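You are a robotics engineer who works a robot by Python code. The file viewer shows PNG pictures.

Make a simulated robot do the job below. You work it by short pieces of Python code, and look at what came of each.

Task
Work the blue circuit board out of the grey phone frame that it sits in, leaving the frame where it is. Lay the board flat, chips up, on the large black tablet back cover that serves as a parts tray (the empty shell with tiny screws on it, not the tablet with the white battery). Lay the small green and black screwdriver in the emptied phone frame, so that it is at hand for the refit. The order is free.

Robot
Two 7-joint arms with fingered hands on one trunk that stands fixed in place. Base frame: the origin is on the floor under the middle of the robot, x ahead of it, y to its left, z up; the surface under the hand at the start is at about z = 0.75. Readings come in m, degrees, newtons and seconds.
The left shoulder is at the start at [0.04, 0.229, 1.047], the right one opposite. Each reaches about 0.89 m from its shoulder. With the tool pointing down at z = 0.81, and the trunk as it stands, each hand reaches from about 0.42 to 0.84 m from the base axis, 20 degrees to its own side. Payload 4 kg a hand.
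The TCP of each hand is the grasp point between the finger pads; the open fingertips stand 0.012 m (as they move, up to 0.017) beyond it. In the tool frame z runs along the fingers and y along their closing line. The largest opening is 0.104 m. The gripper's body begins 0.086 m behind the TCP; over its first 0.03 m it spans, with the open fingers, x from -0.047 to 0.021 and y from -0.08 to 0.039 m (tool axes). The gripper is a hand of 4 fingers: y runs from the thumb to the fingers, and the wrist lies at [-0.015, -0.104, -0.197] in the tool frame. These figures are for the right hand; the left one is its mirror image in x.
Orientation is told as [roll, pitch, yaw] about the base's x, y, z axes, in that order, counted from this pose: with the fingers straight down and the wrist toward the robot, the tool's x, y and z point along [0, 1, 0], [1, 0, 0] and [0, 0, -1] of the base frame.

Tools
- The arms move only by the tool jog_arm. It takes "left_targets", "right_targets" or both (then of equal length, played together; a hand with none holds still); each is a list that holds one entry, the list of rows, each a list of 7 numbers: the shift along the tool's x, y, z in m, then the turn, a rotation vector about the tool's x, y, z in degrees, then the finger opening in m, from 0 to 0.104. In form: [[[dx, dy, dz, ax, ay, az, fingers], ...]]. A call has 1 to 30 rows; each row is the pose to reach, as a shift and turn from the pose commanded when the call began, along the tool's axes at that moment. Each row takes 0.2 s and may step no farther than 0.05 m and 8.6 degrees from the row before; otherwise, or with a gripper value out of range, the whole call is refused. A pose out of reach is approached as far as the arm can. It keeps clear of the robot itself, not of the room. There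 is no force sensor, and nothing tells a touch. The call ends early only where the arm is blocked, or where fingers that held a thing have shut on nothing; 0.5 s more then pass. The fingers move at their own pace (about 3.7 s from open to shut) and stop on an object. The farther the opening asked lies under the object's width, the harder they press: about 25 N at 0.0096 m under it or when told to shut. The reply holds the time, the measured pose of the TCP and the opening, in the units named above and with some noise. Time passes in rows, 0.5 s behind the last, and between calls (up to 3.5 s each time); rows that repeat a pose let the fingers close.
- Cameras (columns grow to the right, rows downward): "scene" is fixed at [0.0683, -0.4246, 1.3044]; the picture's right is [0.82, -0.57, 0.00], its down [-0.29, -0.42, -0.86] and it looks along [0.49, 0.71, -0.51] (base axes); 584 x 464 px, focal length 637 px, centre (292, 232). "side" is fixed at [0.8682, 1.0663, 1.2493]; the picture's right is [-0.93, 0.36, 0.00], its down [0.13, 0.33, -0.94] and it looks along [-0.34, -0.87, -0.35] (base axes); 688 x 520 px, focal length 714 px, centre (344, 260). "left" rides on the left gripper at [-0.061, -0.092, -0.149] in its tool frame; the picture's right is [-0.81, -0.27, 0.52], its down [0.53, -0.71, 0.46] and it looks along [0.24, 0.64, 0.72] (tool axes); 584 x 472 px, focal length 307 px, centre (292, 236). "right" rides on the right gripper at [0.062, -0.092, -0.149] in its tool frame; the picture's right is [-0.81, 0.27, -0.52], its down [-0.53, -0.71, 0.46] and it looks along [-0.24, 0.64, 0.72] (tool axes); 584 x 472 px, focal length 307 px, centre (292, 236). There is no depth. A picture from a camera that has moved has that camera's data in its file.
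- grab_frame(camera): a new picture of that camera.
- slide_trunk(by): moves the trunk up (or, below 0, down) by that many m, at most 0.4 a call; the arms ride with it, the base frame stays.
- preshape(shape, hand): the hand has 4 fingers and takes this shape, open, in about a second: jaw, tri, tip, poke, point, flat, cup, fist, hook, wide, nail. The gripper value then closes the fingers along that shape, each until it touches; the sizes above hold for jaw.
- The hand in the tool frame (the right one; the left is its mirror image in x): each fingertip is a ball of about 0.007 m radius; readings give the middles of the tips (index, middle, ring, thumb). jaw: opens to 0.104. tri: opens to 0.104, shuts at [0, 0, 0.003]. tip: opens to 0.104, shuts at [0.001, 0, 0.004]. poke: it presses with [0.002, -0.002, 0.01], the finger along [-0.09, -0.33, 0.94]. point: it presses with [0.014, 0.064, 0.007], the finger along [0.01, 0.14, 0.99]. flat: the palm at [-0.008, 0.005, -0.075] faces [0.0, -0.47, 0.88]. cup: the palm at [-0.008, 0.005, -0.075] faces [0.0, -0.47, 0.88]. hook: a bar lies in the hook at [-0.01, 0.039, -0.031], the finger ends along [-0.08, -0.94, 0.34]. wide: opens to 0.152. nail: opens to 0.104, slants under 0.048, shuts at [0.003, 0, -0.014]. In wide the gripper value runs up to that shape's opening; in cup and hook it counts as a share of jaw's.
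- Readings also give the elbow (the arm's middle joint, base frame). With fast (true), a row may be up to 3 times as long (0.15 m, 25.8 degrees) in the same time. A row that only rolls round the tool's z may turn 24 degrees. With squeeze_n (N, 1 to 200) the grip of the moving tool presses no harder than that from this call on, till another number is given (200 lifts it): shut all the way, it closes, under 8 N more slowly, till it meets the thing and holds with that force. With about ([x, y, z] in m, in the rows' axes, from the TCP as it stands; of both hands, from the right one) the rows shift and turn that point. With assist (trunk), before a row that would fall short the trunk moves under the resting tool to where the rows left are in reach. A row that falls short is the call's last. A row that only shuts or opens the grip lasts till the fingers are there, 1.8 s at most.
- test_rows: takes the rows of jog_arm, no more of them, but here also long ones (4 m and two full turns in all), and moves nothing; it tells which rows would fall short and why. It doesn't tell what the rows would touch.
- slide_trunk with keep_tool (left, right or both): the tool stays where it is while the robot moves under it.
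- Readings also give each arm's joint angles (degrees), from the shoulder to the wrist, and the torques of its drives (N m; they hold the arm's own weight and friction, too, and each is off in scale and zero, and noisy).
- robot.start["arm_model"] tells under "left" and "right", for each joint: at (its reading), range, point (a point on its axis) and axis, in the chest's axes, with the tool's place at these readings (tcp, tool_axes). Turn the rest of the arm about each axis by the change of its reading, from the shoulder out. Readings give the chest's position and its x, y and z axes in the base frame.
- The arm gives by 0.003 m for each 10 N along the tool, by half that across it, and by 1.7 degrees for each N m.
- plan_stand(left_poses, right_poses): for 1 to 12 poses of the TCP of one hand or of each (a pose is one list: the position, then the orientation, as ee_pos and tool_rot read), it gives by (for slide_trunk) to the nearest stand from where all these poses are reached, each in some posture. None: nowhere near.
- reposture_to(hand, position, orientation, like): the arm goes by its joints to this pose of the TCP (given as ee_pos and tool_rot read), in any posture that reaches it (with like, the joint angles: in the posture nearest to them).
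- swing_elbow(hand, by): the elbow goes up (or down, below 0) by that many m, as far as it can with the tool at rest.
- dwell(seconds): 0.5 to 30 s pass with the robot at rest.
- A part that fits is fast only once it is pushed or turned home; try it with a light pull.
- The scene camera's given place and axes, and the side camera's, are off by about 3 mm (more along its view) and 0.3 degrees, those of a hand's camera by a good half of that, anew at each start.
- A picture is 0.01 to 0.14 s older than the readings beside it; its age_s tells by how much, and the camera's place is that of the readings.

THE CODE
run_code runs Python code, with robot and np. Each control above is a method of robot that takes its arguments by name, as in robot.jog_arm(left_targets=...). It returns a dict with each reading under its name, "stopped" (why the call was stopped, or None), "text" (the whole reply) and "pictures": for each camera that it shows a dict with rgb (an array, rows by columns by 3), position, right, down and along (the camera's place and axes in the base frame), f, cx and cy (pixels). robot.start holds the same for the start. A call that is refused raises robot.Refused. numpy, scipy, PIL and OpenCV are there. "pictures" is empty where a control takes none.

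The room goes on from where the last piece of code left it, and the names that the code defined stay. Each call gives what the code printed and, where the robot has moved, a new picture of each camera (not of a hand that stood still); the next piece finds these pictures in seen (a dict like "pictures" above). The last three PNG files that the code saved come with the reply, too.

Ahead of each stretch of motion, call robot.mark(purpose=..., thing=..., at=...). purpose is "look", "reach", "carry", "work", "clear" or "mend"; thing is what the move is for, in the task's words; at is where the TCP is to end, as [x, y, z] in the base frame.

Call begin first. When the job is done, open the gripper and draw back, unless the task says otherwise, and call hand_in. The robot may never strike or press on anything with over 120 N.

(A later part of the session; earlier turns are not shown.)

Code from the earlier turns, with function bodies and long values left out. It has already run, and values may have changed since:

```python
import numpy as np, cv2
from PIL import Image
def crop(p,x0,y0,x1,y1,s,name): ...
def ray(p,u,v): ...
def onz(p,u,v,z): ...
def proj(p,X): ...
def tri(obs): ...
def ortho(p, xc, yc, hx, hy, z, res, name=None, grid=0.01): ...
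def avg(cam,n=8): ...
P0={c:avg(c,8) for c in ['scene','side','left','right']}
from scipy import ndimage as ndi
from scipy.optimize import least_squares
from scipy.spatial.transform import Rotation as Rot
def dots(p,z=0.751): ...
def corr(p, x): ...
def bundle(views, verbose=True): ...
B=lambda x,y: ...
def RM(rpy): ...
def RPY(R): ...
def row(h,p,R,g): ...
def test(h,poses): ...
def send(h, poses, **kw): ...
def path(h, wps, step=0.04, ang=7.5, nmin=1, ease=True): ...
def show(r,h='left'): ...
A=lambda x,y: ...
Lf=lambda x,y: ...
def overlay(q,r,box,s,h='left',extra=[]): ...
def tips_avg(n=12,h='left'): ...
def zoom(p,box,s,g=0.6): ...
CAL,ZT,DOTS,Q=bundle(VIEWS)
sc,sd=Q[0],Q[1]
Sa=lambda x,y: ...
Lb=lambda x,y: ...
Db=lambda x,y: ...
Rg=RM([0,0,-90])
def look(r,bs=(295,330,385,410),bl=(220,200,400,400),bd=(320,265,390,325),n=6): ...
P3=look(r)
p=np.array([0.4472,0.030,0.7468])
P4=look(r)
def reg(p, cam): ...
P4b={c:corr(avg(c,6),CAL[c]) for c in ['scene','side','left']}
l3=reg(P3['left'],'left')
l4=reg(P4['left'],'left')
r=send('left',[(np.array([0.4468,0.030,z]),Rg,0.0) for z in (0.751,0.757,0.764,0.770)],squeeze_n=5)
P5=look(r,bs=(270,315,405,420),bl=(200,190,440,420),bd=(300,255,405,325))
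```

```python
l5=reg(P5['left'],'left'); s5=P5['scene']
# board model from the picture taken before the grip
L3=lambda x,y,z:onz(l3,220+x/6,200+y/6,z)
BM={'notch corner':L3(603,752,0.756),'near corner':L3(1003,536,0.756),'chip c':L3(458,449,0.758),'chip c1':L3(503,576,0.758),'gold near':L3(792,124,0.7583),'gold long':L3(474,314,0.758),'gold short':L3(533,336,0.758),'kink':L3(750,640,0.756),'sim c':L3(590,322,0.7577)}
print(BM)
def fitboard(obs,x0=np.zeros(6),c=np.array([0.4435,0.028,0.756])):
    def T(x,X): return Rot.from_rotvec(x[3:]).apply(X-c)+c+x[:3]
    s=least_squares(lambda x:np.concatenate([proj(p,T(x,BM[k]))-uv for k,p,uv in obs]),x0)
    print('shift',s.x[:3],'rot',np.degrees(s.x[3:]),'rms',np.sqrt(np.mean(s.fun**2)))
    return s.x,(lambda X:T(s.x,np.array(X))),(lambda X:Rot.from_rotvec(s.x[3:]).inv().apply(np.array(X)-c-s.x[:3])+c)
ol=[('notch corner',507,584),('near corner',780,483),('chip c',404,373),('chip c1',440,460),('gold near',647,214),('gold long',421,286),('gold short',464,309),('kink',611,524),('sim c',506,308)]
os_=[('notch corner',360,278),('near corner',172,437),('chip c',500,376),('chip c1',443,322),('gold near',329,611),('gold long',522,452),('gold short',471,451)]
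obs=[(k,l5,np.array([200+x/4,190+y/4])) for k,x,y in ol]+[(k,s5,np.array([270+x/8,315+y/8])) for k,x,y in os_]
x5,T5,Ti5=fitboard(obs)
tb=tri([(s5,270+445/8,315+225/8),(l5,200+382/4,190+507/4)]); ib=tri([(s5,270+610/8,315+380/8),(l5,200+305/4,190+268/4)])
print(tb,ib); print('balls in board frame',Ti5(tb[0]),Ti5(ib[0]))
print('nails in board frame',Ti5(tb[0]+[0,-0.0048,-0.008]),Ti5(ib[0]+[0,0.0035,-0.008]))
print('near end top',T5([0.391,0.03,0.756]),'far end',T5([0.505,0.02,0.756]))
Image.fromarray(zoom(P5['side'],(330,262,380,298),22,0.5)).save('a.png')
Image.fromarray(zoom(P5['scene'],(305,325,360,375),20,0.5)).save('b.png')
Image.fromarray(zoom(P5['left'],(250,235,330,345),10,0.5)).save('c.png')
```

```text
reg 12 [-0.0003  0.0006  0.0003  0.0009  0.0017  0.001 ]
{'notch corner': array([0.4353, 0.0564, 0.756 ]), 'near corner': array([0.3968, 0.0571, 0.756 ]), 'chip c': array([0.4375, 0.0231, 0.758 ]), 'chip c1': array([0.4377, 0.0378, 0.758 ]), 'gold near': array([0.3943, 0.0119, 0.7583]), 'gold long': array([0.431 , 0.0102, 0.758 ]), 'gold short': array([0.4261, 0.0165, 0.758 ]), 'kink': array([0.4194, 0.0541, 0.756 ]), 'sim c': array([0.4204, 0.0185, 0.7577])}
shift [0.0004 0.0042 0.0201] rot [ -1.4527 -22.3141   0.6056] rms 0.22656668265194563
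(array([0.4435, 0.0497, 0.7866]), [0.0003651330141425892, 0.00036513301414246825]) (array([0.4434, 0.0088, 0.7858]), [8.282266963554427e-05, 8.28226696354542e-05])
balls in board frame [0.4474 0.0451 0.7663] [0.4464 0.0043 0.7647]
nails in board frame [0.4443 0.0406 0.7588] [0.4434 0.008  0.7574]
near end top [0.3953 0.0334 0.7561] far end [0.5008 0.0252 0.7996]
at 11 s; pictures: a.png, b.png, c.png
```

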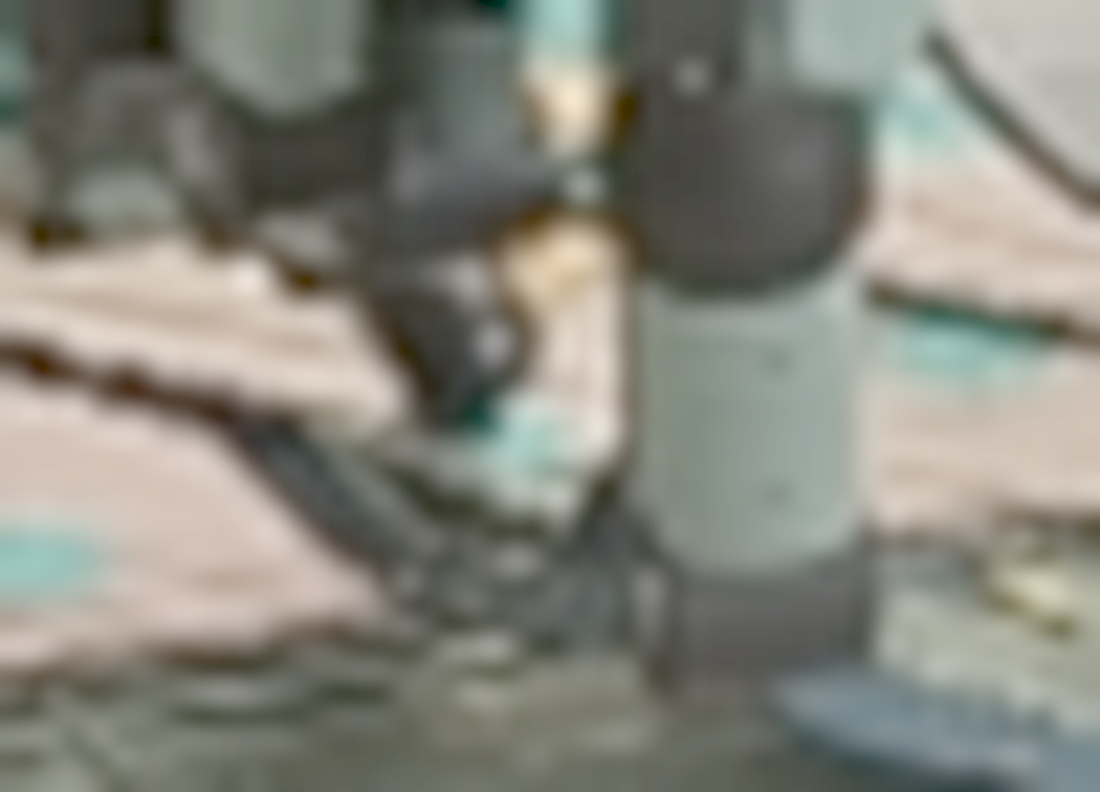

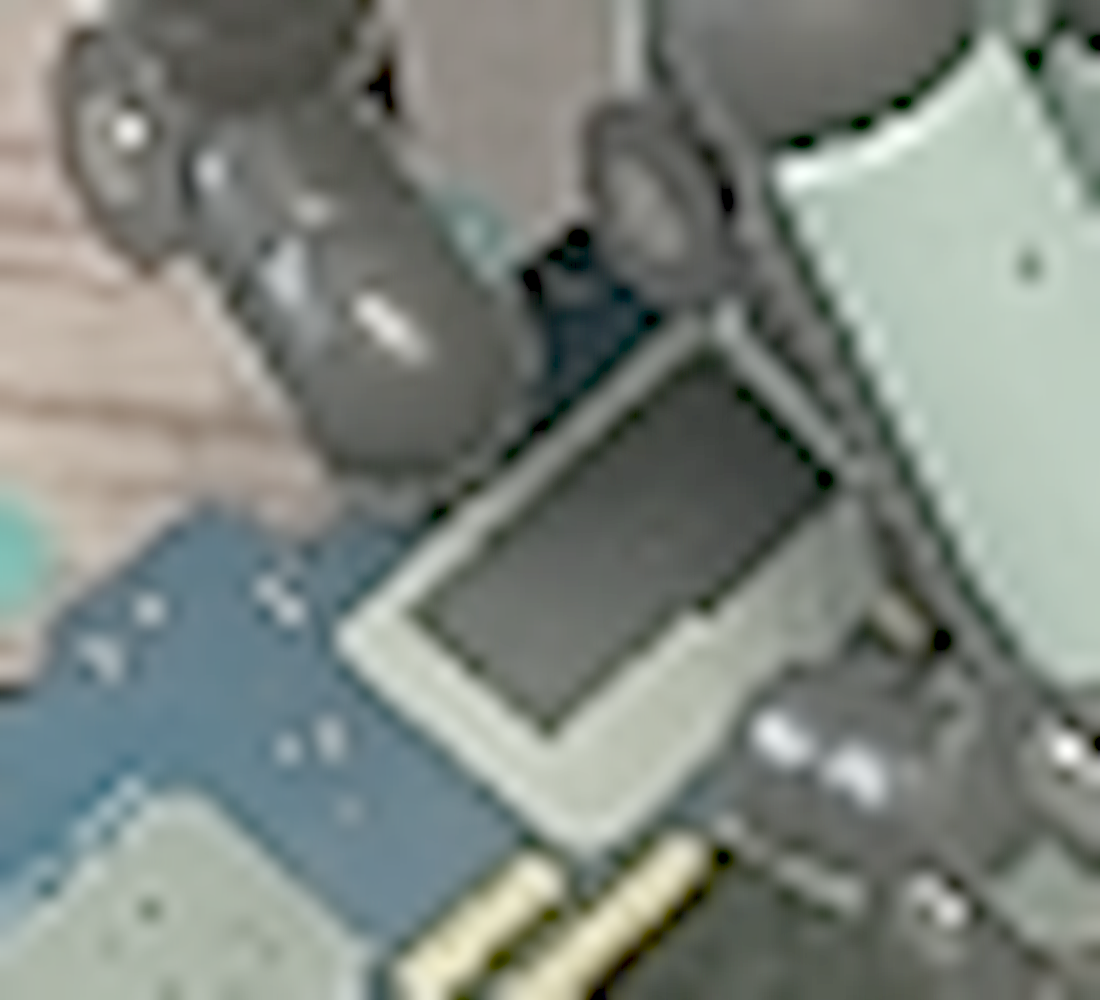

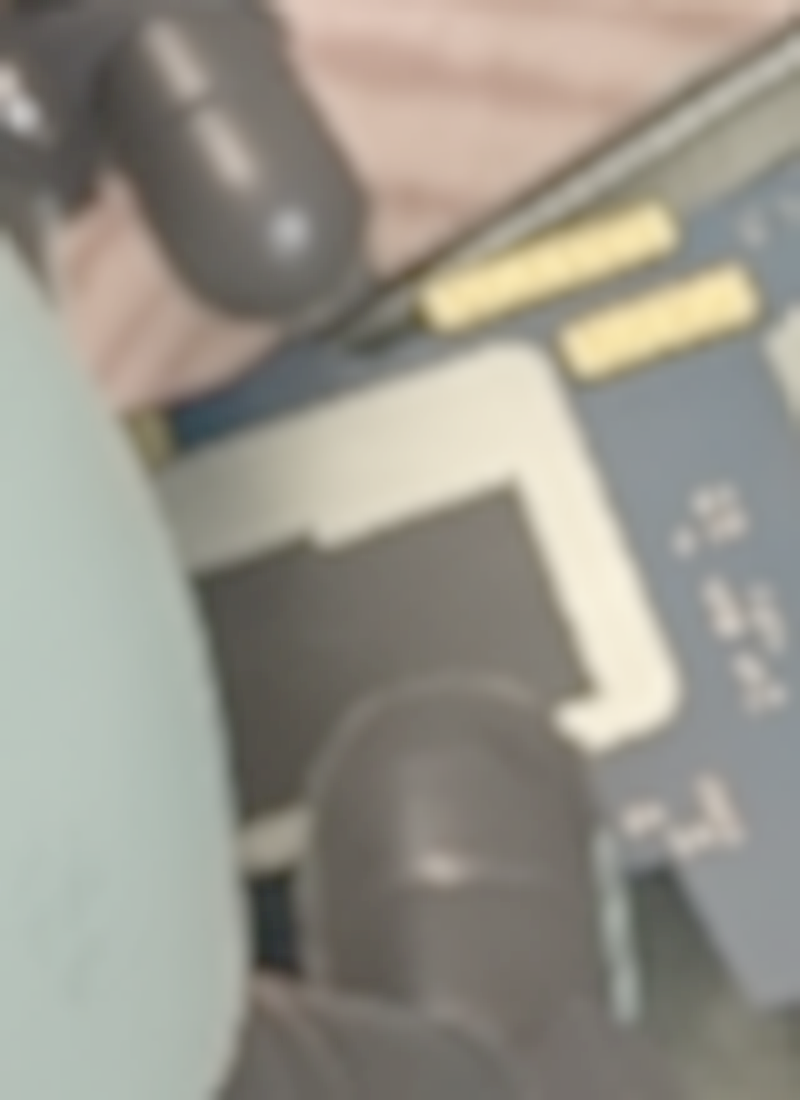

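```python
robot.mark(purpose='mend',thing='blue circuit board',at=[0.440,0.030,0.749])
ps=[(np.array([0.4468,0.030,z]),Rg,0.0) for z in (0.764,0.757,0.752,0.749,0.7485)]
ps+=[(np.array([0.4468,0.030,0.7485]),Rg,0.036)]
ps+=[(np.array([0.4455,0.030,0.752]),Rg,0.036),(np.array([0.440,0.030,0.753]),Rg,0.036)]
r=send('left',ps,squeeze_n=5); show(r); R6=r
P6=look(r)
```

```text
t 13.1 pos [0.4392 0.0317 0.7526] rot [0.2, 0.2, -90.1] gap 0.0358 cmd [0.44  0.03  0.753]
 tips tool [[-0.0027, 0.0256, -0.0139], [0.0096, -0.0039, -0.0472], [0.0246, -0.0073, -0.0568], [-0.0017, -0.0249, -0.0156]]
 tips base [[0.4364, 0.0061, 0.7664], [0.4486, 0.0354, 0.7998], [0.4636, 0.0388, 0.8095], [0.4375, 0.0565, 0.7683]]
 q [46.4, 30.4, -50.8, 111.8, 74.5, -80.0, -26.9] tau [17.4, 0.31, 7.32, 2.7, 0.63, 0.66, 0.08] elbow [0.2786, 0.3826, 0.8478] chest [0.0144, 0.0005, 1.0463]
at 13 s; pictures: scene, left, side, a.png, b.png, c.png
```

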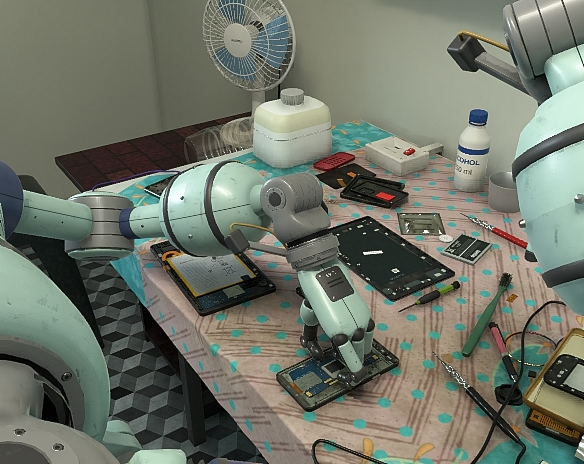

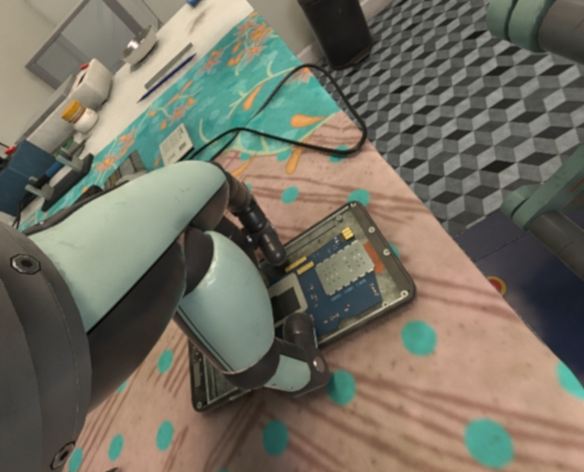

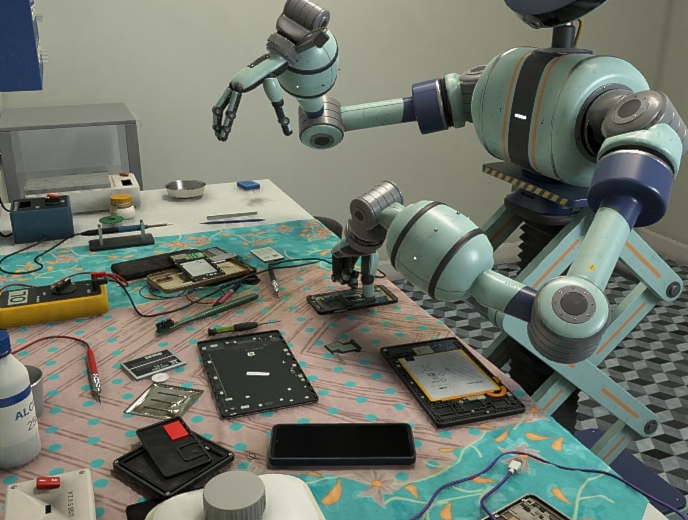

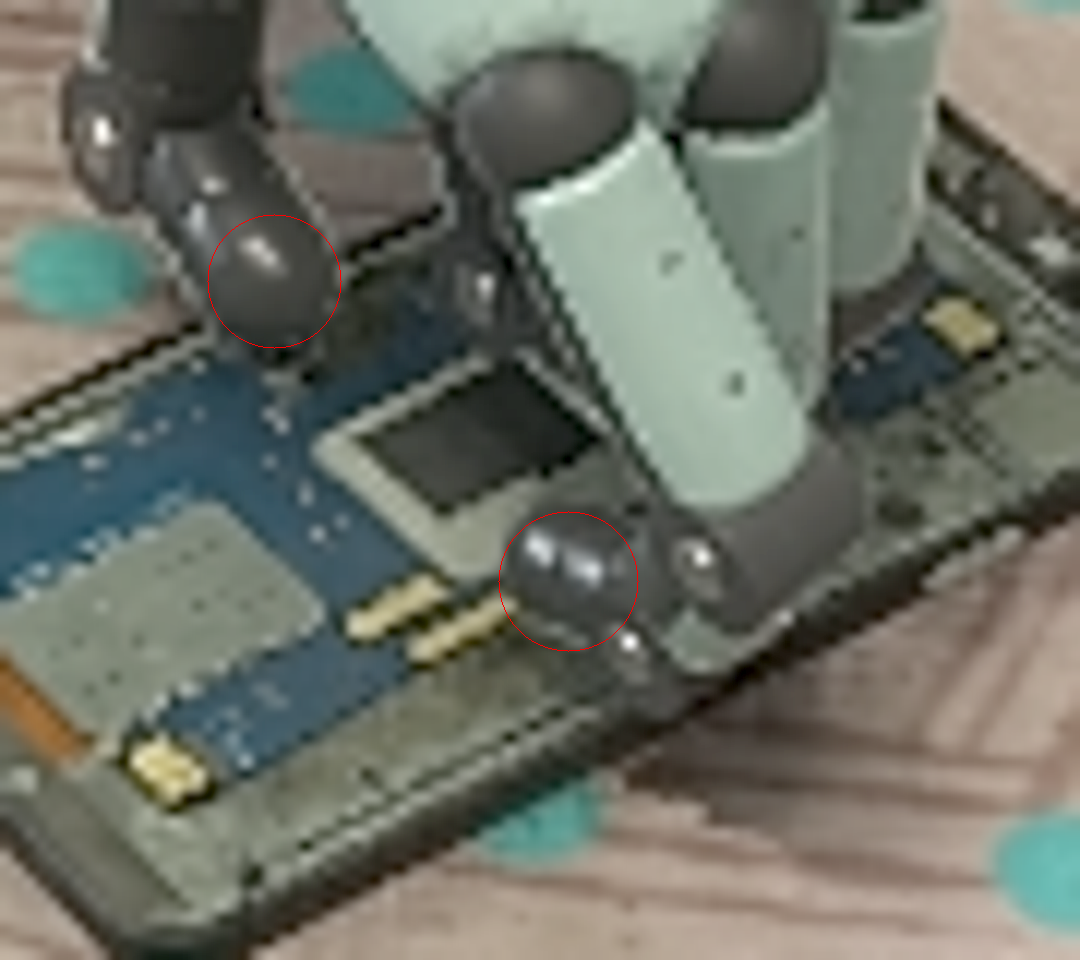

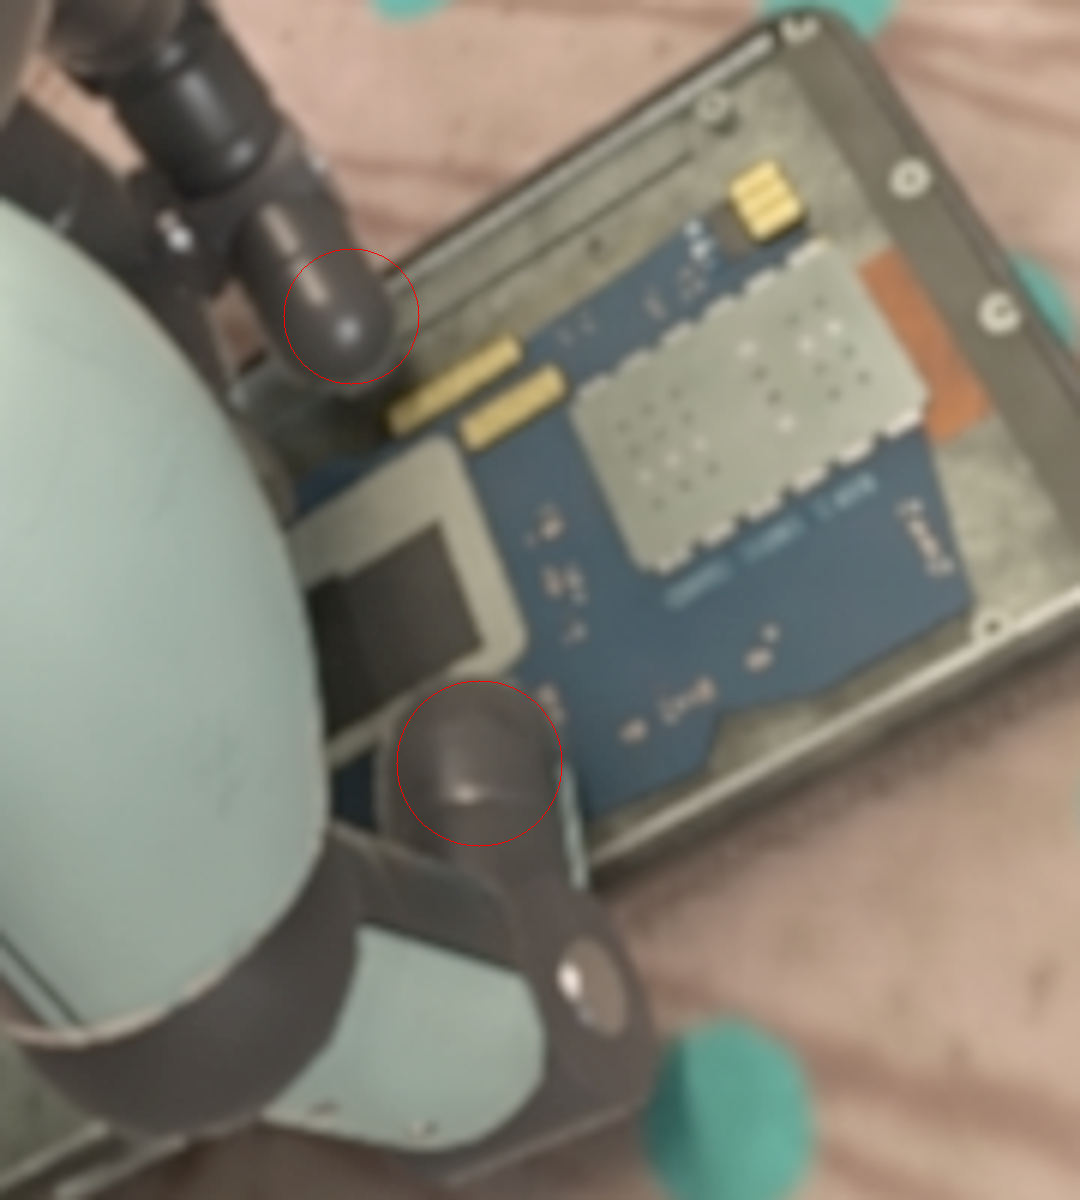

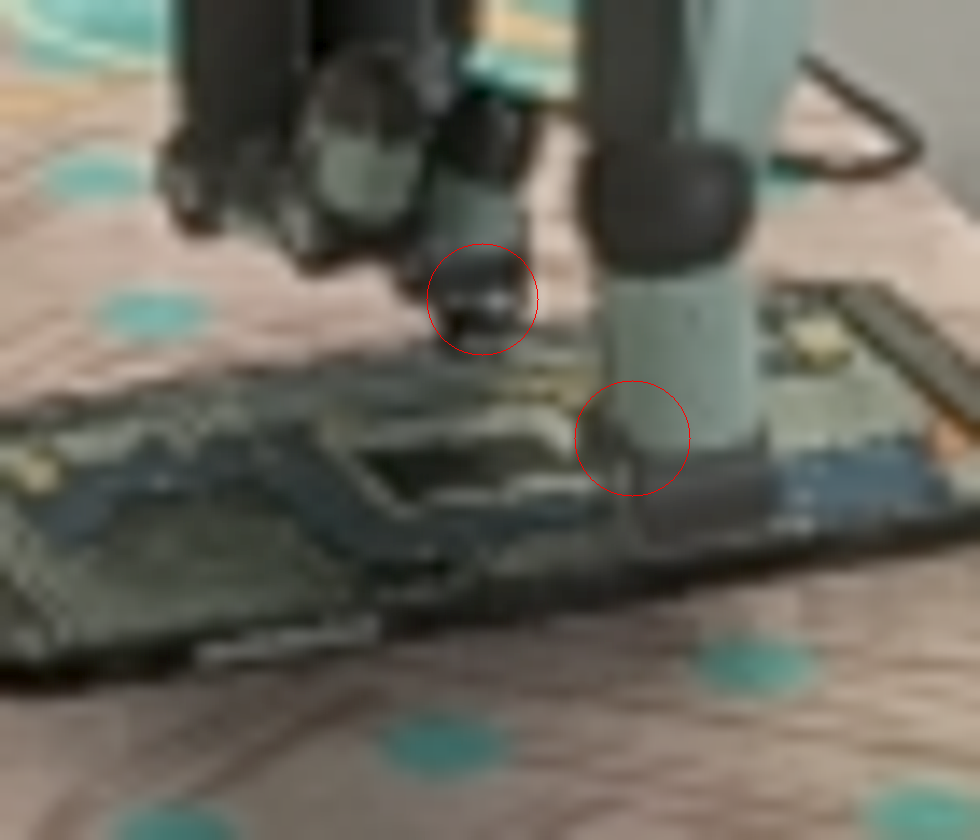

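```python
l6=reg(P6['left'],'left'); s6=P6['scene']
ol=[('near corner',974,604),('chip c',438,522),('chip c1',483,650),('gold near',767,200),('gold long',455,386),('gold short',513,408),('kink',722,713),('sim c',568,396)]
os_=[('chip c',441,518),('chip c1',355,437),('gold near',168,772),('gold short',395,607)]
obs=[(k,l6,np.array([220+x/6,200+y/6])) for k,x,y in ol]+[(k,s6,np.array([295+x/12,330+y/12])) for k,x,y in os_]
x6,T6,Ti6=fitboard(obs)
tb=tri([(s6,295+274/12,330+279/12),(l6,220+465/6,200+762/6)]); ib=tri([(s6,295+568/12,330+562/12),(l6,220+333/6,200+316/6)])
print(tb,ib); print('balls in board frame',Ti6(tb[0]),Ti6(ib[0]))
print('right edge',T6([0.436,0.0085,0.756]),'shield left',T6([0.436,0.0404,0.757]),'shield near',onz(l6,220+495/6,200+535/6,0.758))
# centre of area of the board from the start picture
im=ortho(sc,0.45,0.03,0.07,0.04,0.756,0.0002,None,0).astype(int)
m=(im[...,2]>im[...,0]+14)
xs=0.52-(np.arange(m.shape[0])+.5)*0.0002; ys=0.07-(np.arange(m.shape[1])+.5)*0.0002
X,Y=np.meshgrid(xs,ys,indexing='ij')
m&=(X>0.388)&(X<0.508)&(Y>0.006)&(Y<0.059)
m|=((X>0.391)&(X<0.47)&(Y>0.0095)&(Y<0.044))
m=ndi.binary_fill_holes(ndi.binary_closing(m,iterations=4))
print('centroid',X[m].mean(),Y[m].mean(),m.sum()*0.04)
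```

```text
reg 9 [ 0.0002 -0.0003  0.      0.0002  0.0023 -0.0011]
shift [-0.0004  0.0043  0.0003] rot [ 1.9073 -0.6444  1.2326] rms 0.230911777380244
(array([0.4374, 0.0562, 0.7691]), [0.0001921467590331591, 0.00019214675903307077]) (array([0.4366, 0.0065, 0.7685]), [1.6671279624601956e-05, 1.667127962460023e-05])
balls in board frame [0.4384 0.0524 0.7681] [0.4366 0.0028 0.7692]
right edge [0.436  0.0127 0.7555] shield left [0.4353 0.0445 0.7576] shield near [0.4322 0.0319 0.758 ]
centroid 0.43729203426467056 0.02989935153310384 3997.12
at 13 s; pictures: none, as the robot has not moved
```

```python
robot.mark(purpose='reach',thing='blue circuit board',at=[0.440,0.030,0.748])
p=np.array([0.4402,0.0298,0.7466])
r=send('left',[(np.array([0.4402,0.0298,0.7495]),Rg,0.036),(p,Rg,0.036)]); show(r)
r=send('left',[(p,Rg,0.0)],squeeze_n=6); show(r); R7=r
P7=look(r)
```

```text
t 13.7 pos [0.4381 0.0308 0.7495] rot [0.1, 0.2, -90.2] gap 0.0361 cmd [0.4402 0.0298 0.7466]
 tips tool [[-0.0027, 0.0256, -0.0139], [0.0096, -0.0039, -0.0472], [0.0246, -0.0073, -0.0568], [-0.0019, -0.0257, -0.0148]]
 tips base [[0.4353, 0.0052, 0.7633], [0.4476, 0.0345, 0.7967], [0.4626, 0.0378, 0.8064], [0.4363, 0.0565, 0.7644]]
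 q [45.9, 30.3, -51.0, 111.5, 74.1, -79.6, -27.3] tau [14.48, 1.1, 6.12, 2.61, 0.43, 0.79, 0.11] elbow [0.2773, 0.3832, 0.8441] chest [0.0145, 0.0004, 1.0463]
t 15.4 pos [0.4368 0.0304 0.7489] rot [0.1, 0.2, -90.2] gap 0.0294 cmd [0.4402 0.0298 0.7466]
 tips tool [[-0.0024, 0.023, -0.0142], [0.0094, -0.0036, -0.0522], [0.0253, -0.0069, -0.0614], [-0.0014, -0.0196, -0.0164]]
 tips base [[0.4343, 0.0074, 0.763], [0.4461, 0.0338, 0.8011], [0.462, 0.037, 0.8104], [0.4354, 0.0499, 0.7654]]
 q [45.9, 30.3, -51.1, 111.5, 74.0, -79.6, -27.2] tau [15.23, 1.37, 6.36, 2.79, 0.48, 0.5, 0.14] elbow [0.2739, 0.3805, 0.846] chest [0.0143, 0.0004, 1.0463]
at 15 s; pictures: scene, left, side, a.png, b.png, c.png
```

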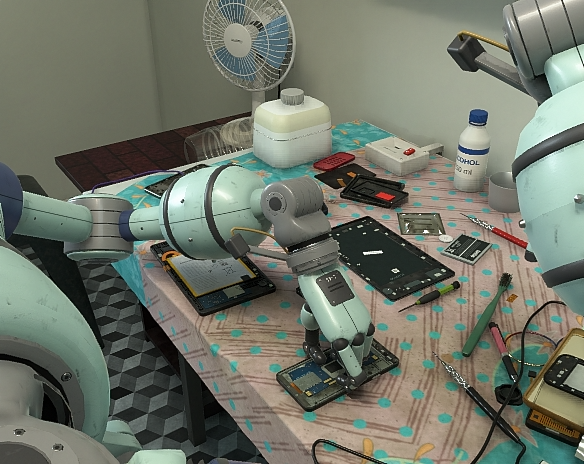

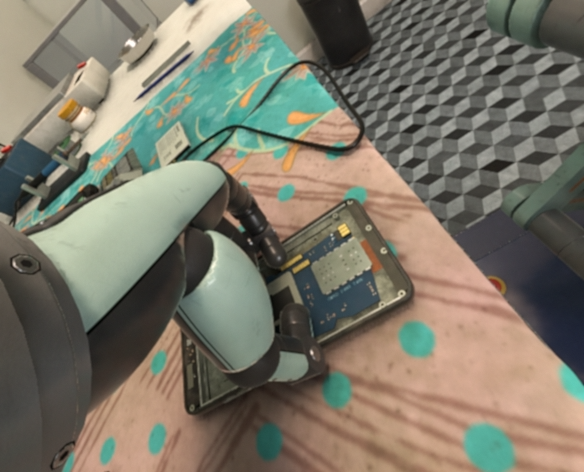

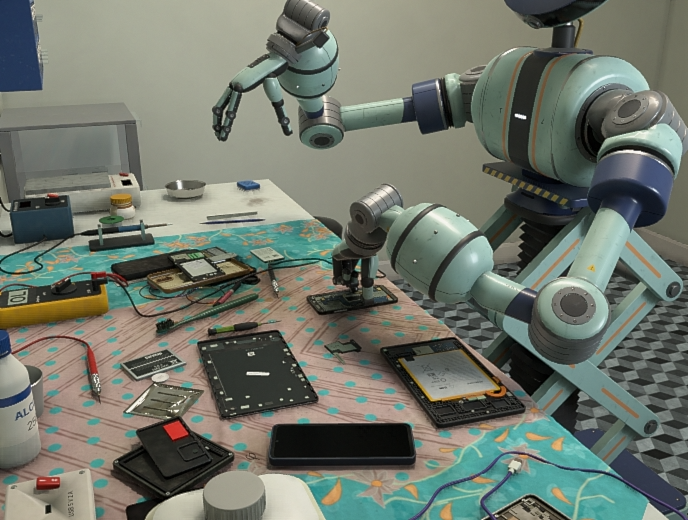

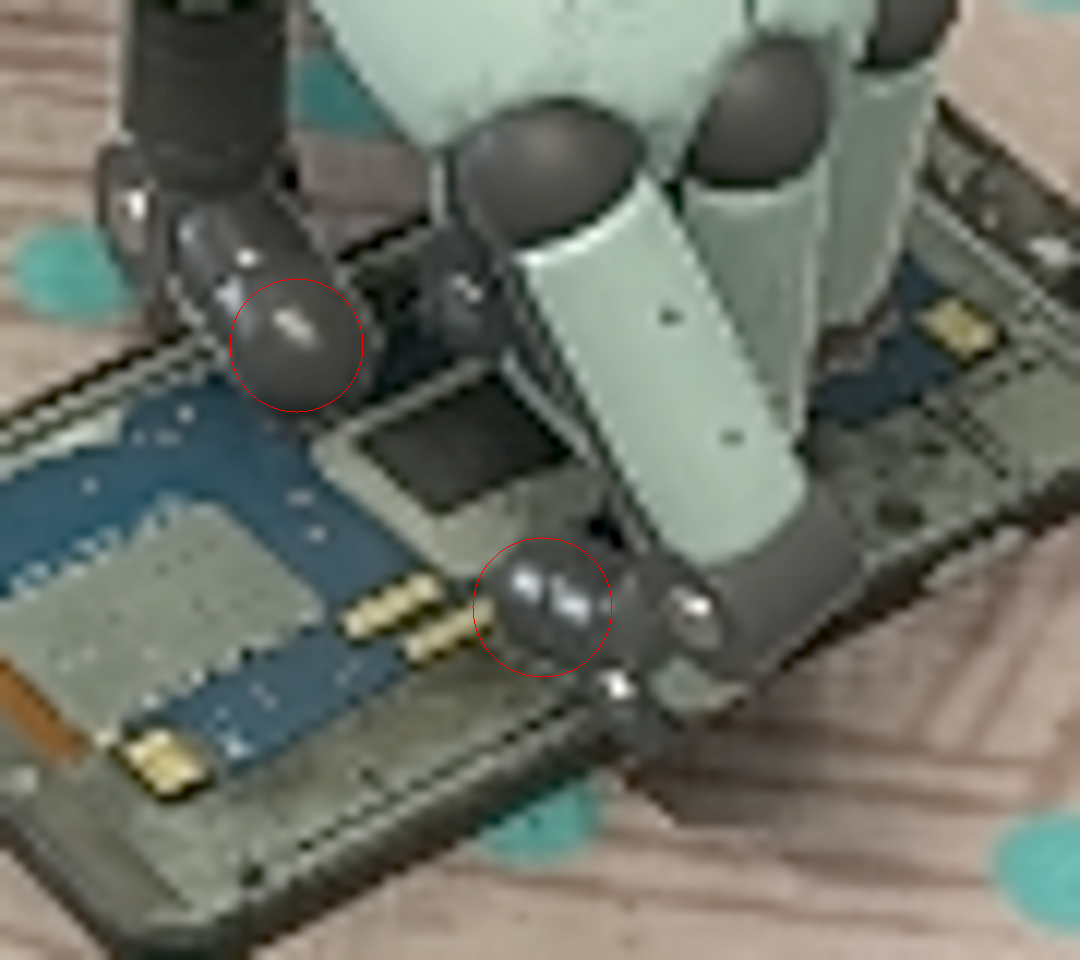

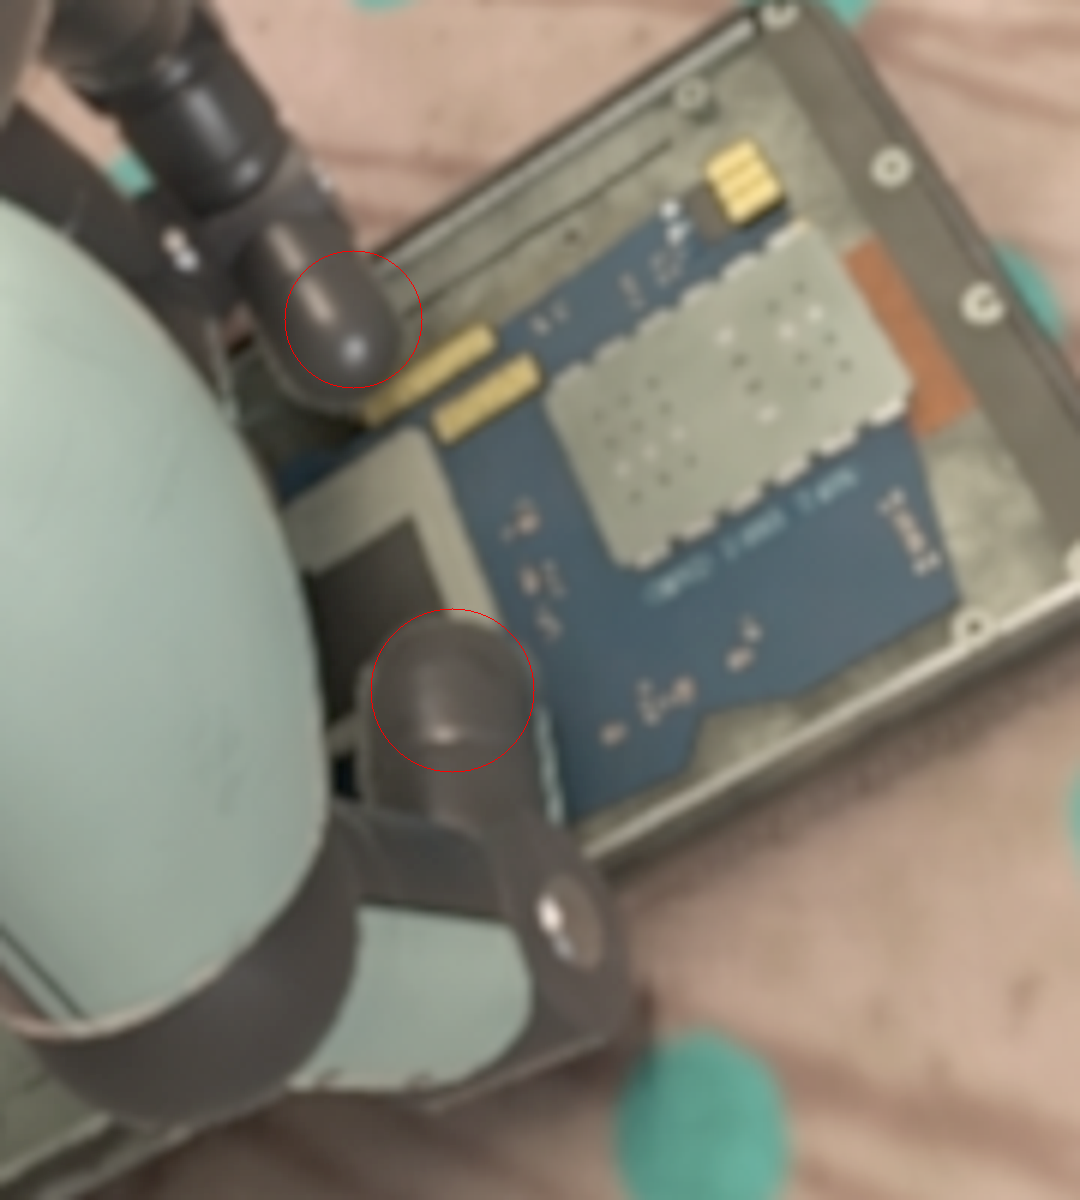

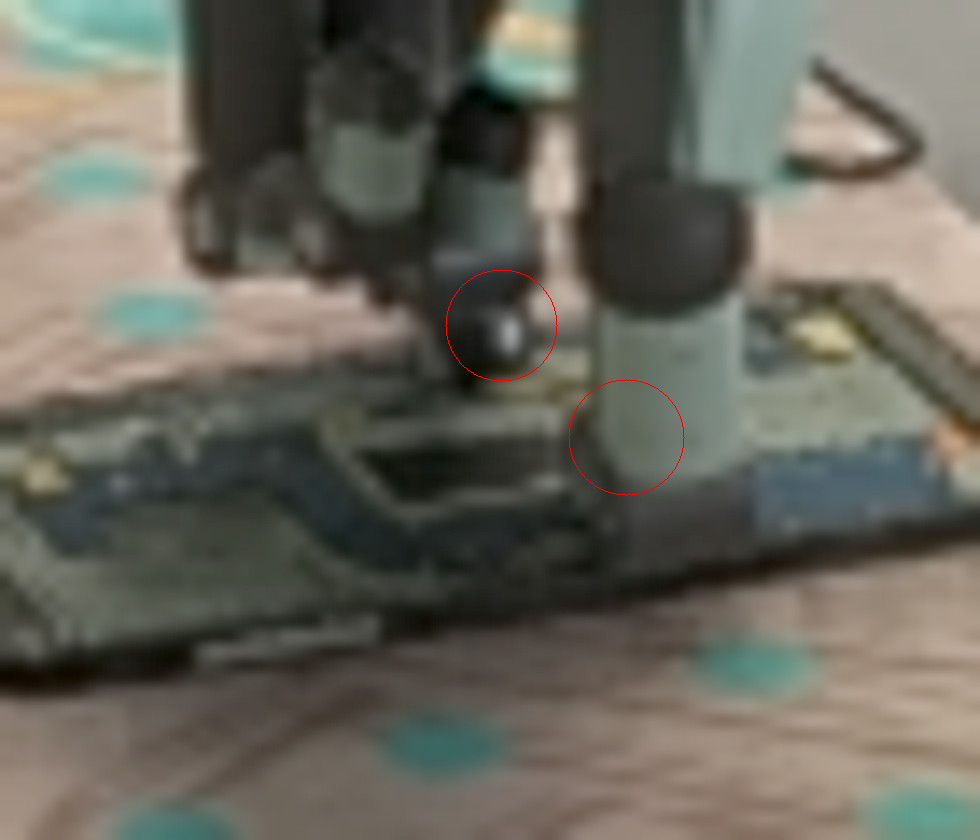

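```python
robot.mark(purpose='carry',thing='blue circuit board',at=[0.440,0.030,0.770])
r=send('left',[(np.array([0.4398,0.0298,z]),Rg,0.0) for z in (0.751,0.757,0.764,0.770)],squeeze_n=6); show(r); R8=r
P8=look(r,bs=(270,315,405,420),bl=(200,190,440,420),bd=(300,255,405,325))
```

```text
STOPPED stopped in row 4 (left hand): the held thing left the tool; the commanded pose is now the measured one
t 16.9 pos [0.4382 0.03   0.7706] rot [0.1, 0.2, -90.2] gap 0.017 cmd [0.4382 0.03   0.7706]
 tips tool [[-0.0024, 0.0156, -0.0132], [0.0088, -0.0041, -0.0483], [0.0256, -0.0068, -0.0558], [-0.0025, -0.0155, -0.0156]]
 tips base [[0.4357, 0.0144, 0.7837], [0.4469, 0.0339, 0.8189], [0.4637, 0.0365, 0.8265], [0.4357, 0.0455, 0.7862]]
 q [48.0, 30.1, -50.1, 112.7, 75.7, -81.5, -25.3] tau [16.93, 1.51, 7.32, 2.63, 0.73, 0.73, 0.08] elbow [0.2817, 0.3828, 0.8552] chest [0.0146, 0.0004, 1.0463]
at 17 s; pictures: scene, left, side, a.png, b.png, c.png
```

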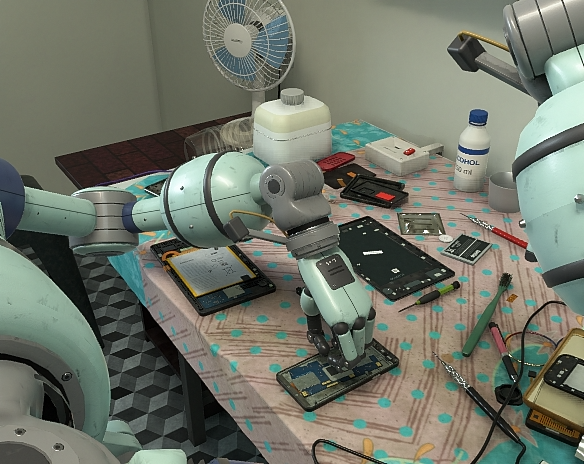

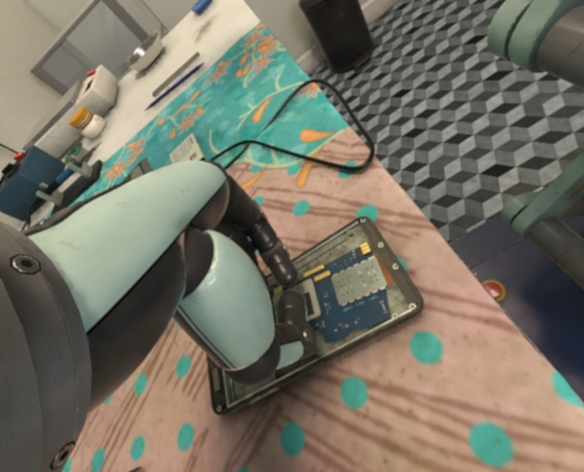

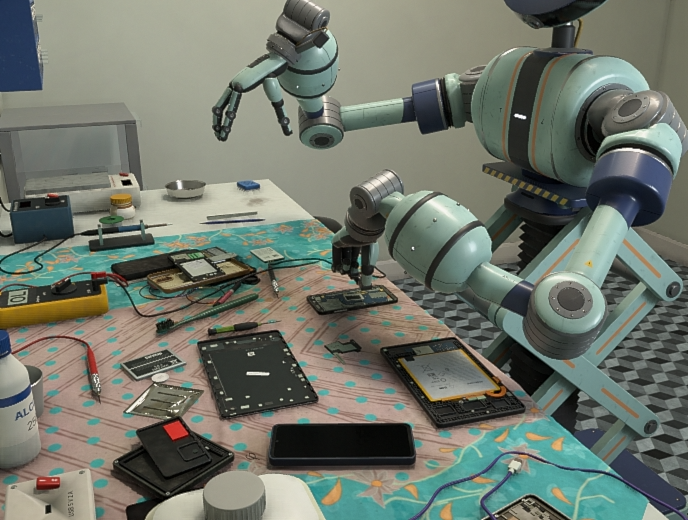

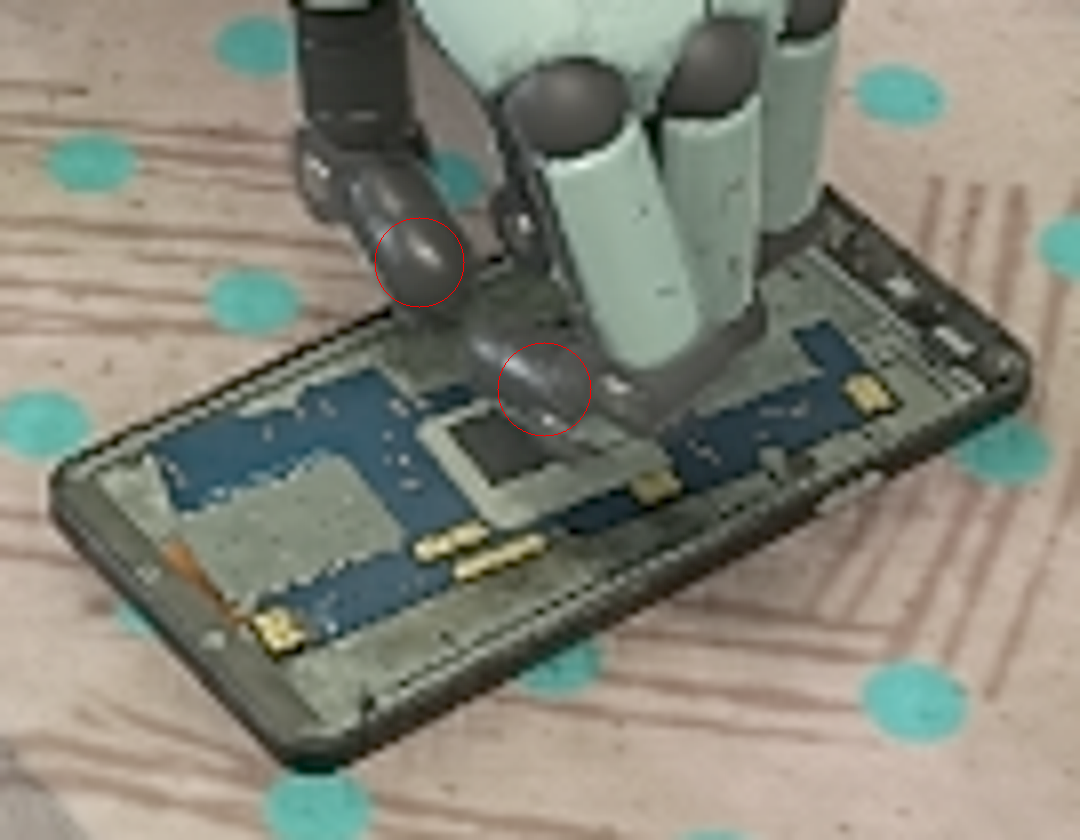

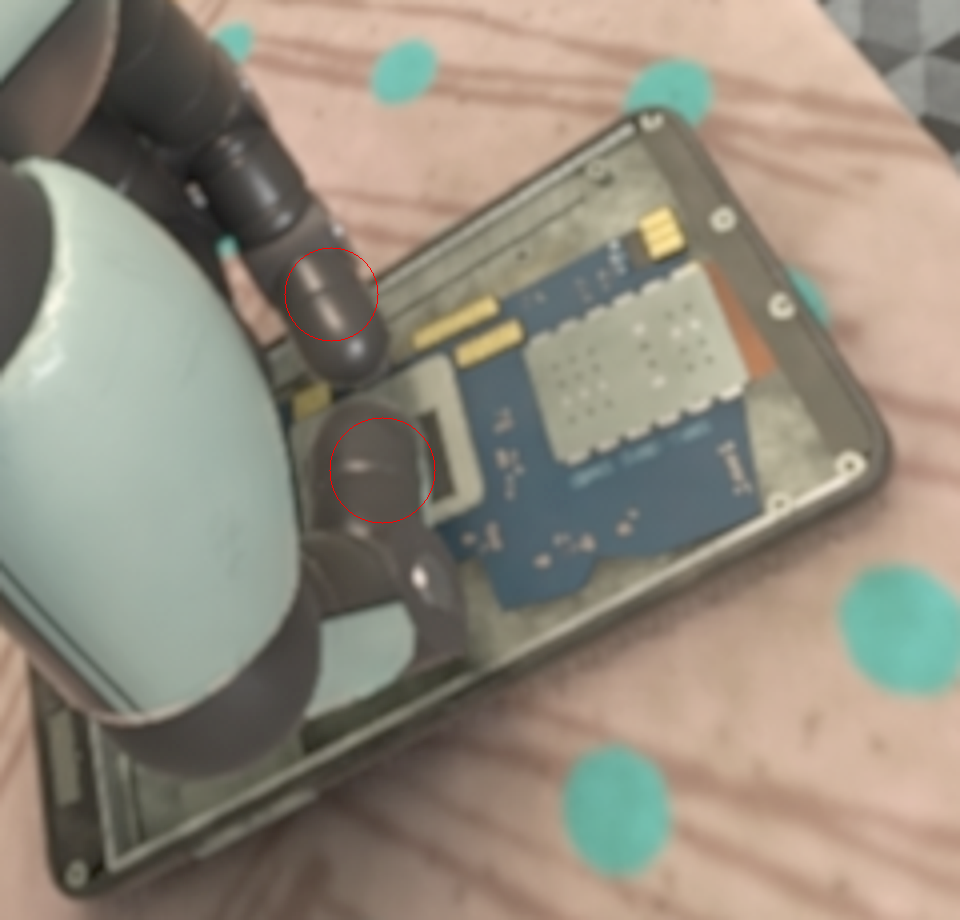

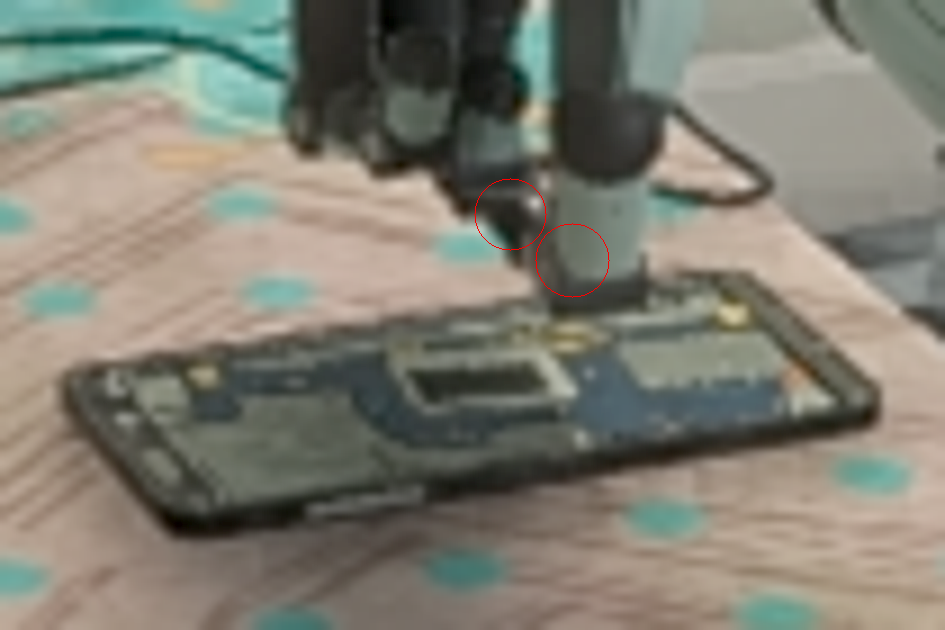

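```python
Image.fromarray(zoom(P4['left'],(225,295,340,395),10,0.6)).save('a.png')
Image.fromarray(np.hstack([zoom(P4['left'],(215,165,300,280),8,0.5),zoom(P8['left'],(225,190,310,305),8,0.5)])).save('b.png')
rr=avg('right',30)
Image.fromarray(np.hstack([zoom(rr,(225,395,265,435),18,0.6),zoom(P0['side'],(420,175,450,205),24,0.6)])).save('c.png')
```

```text
at 17 s; pictures: a.png, b.png, c.png
```

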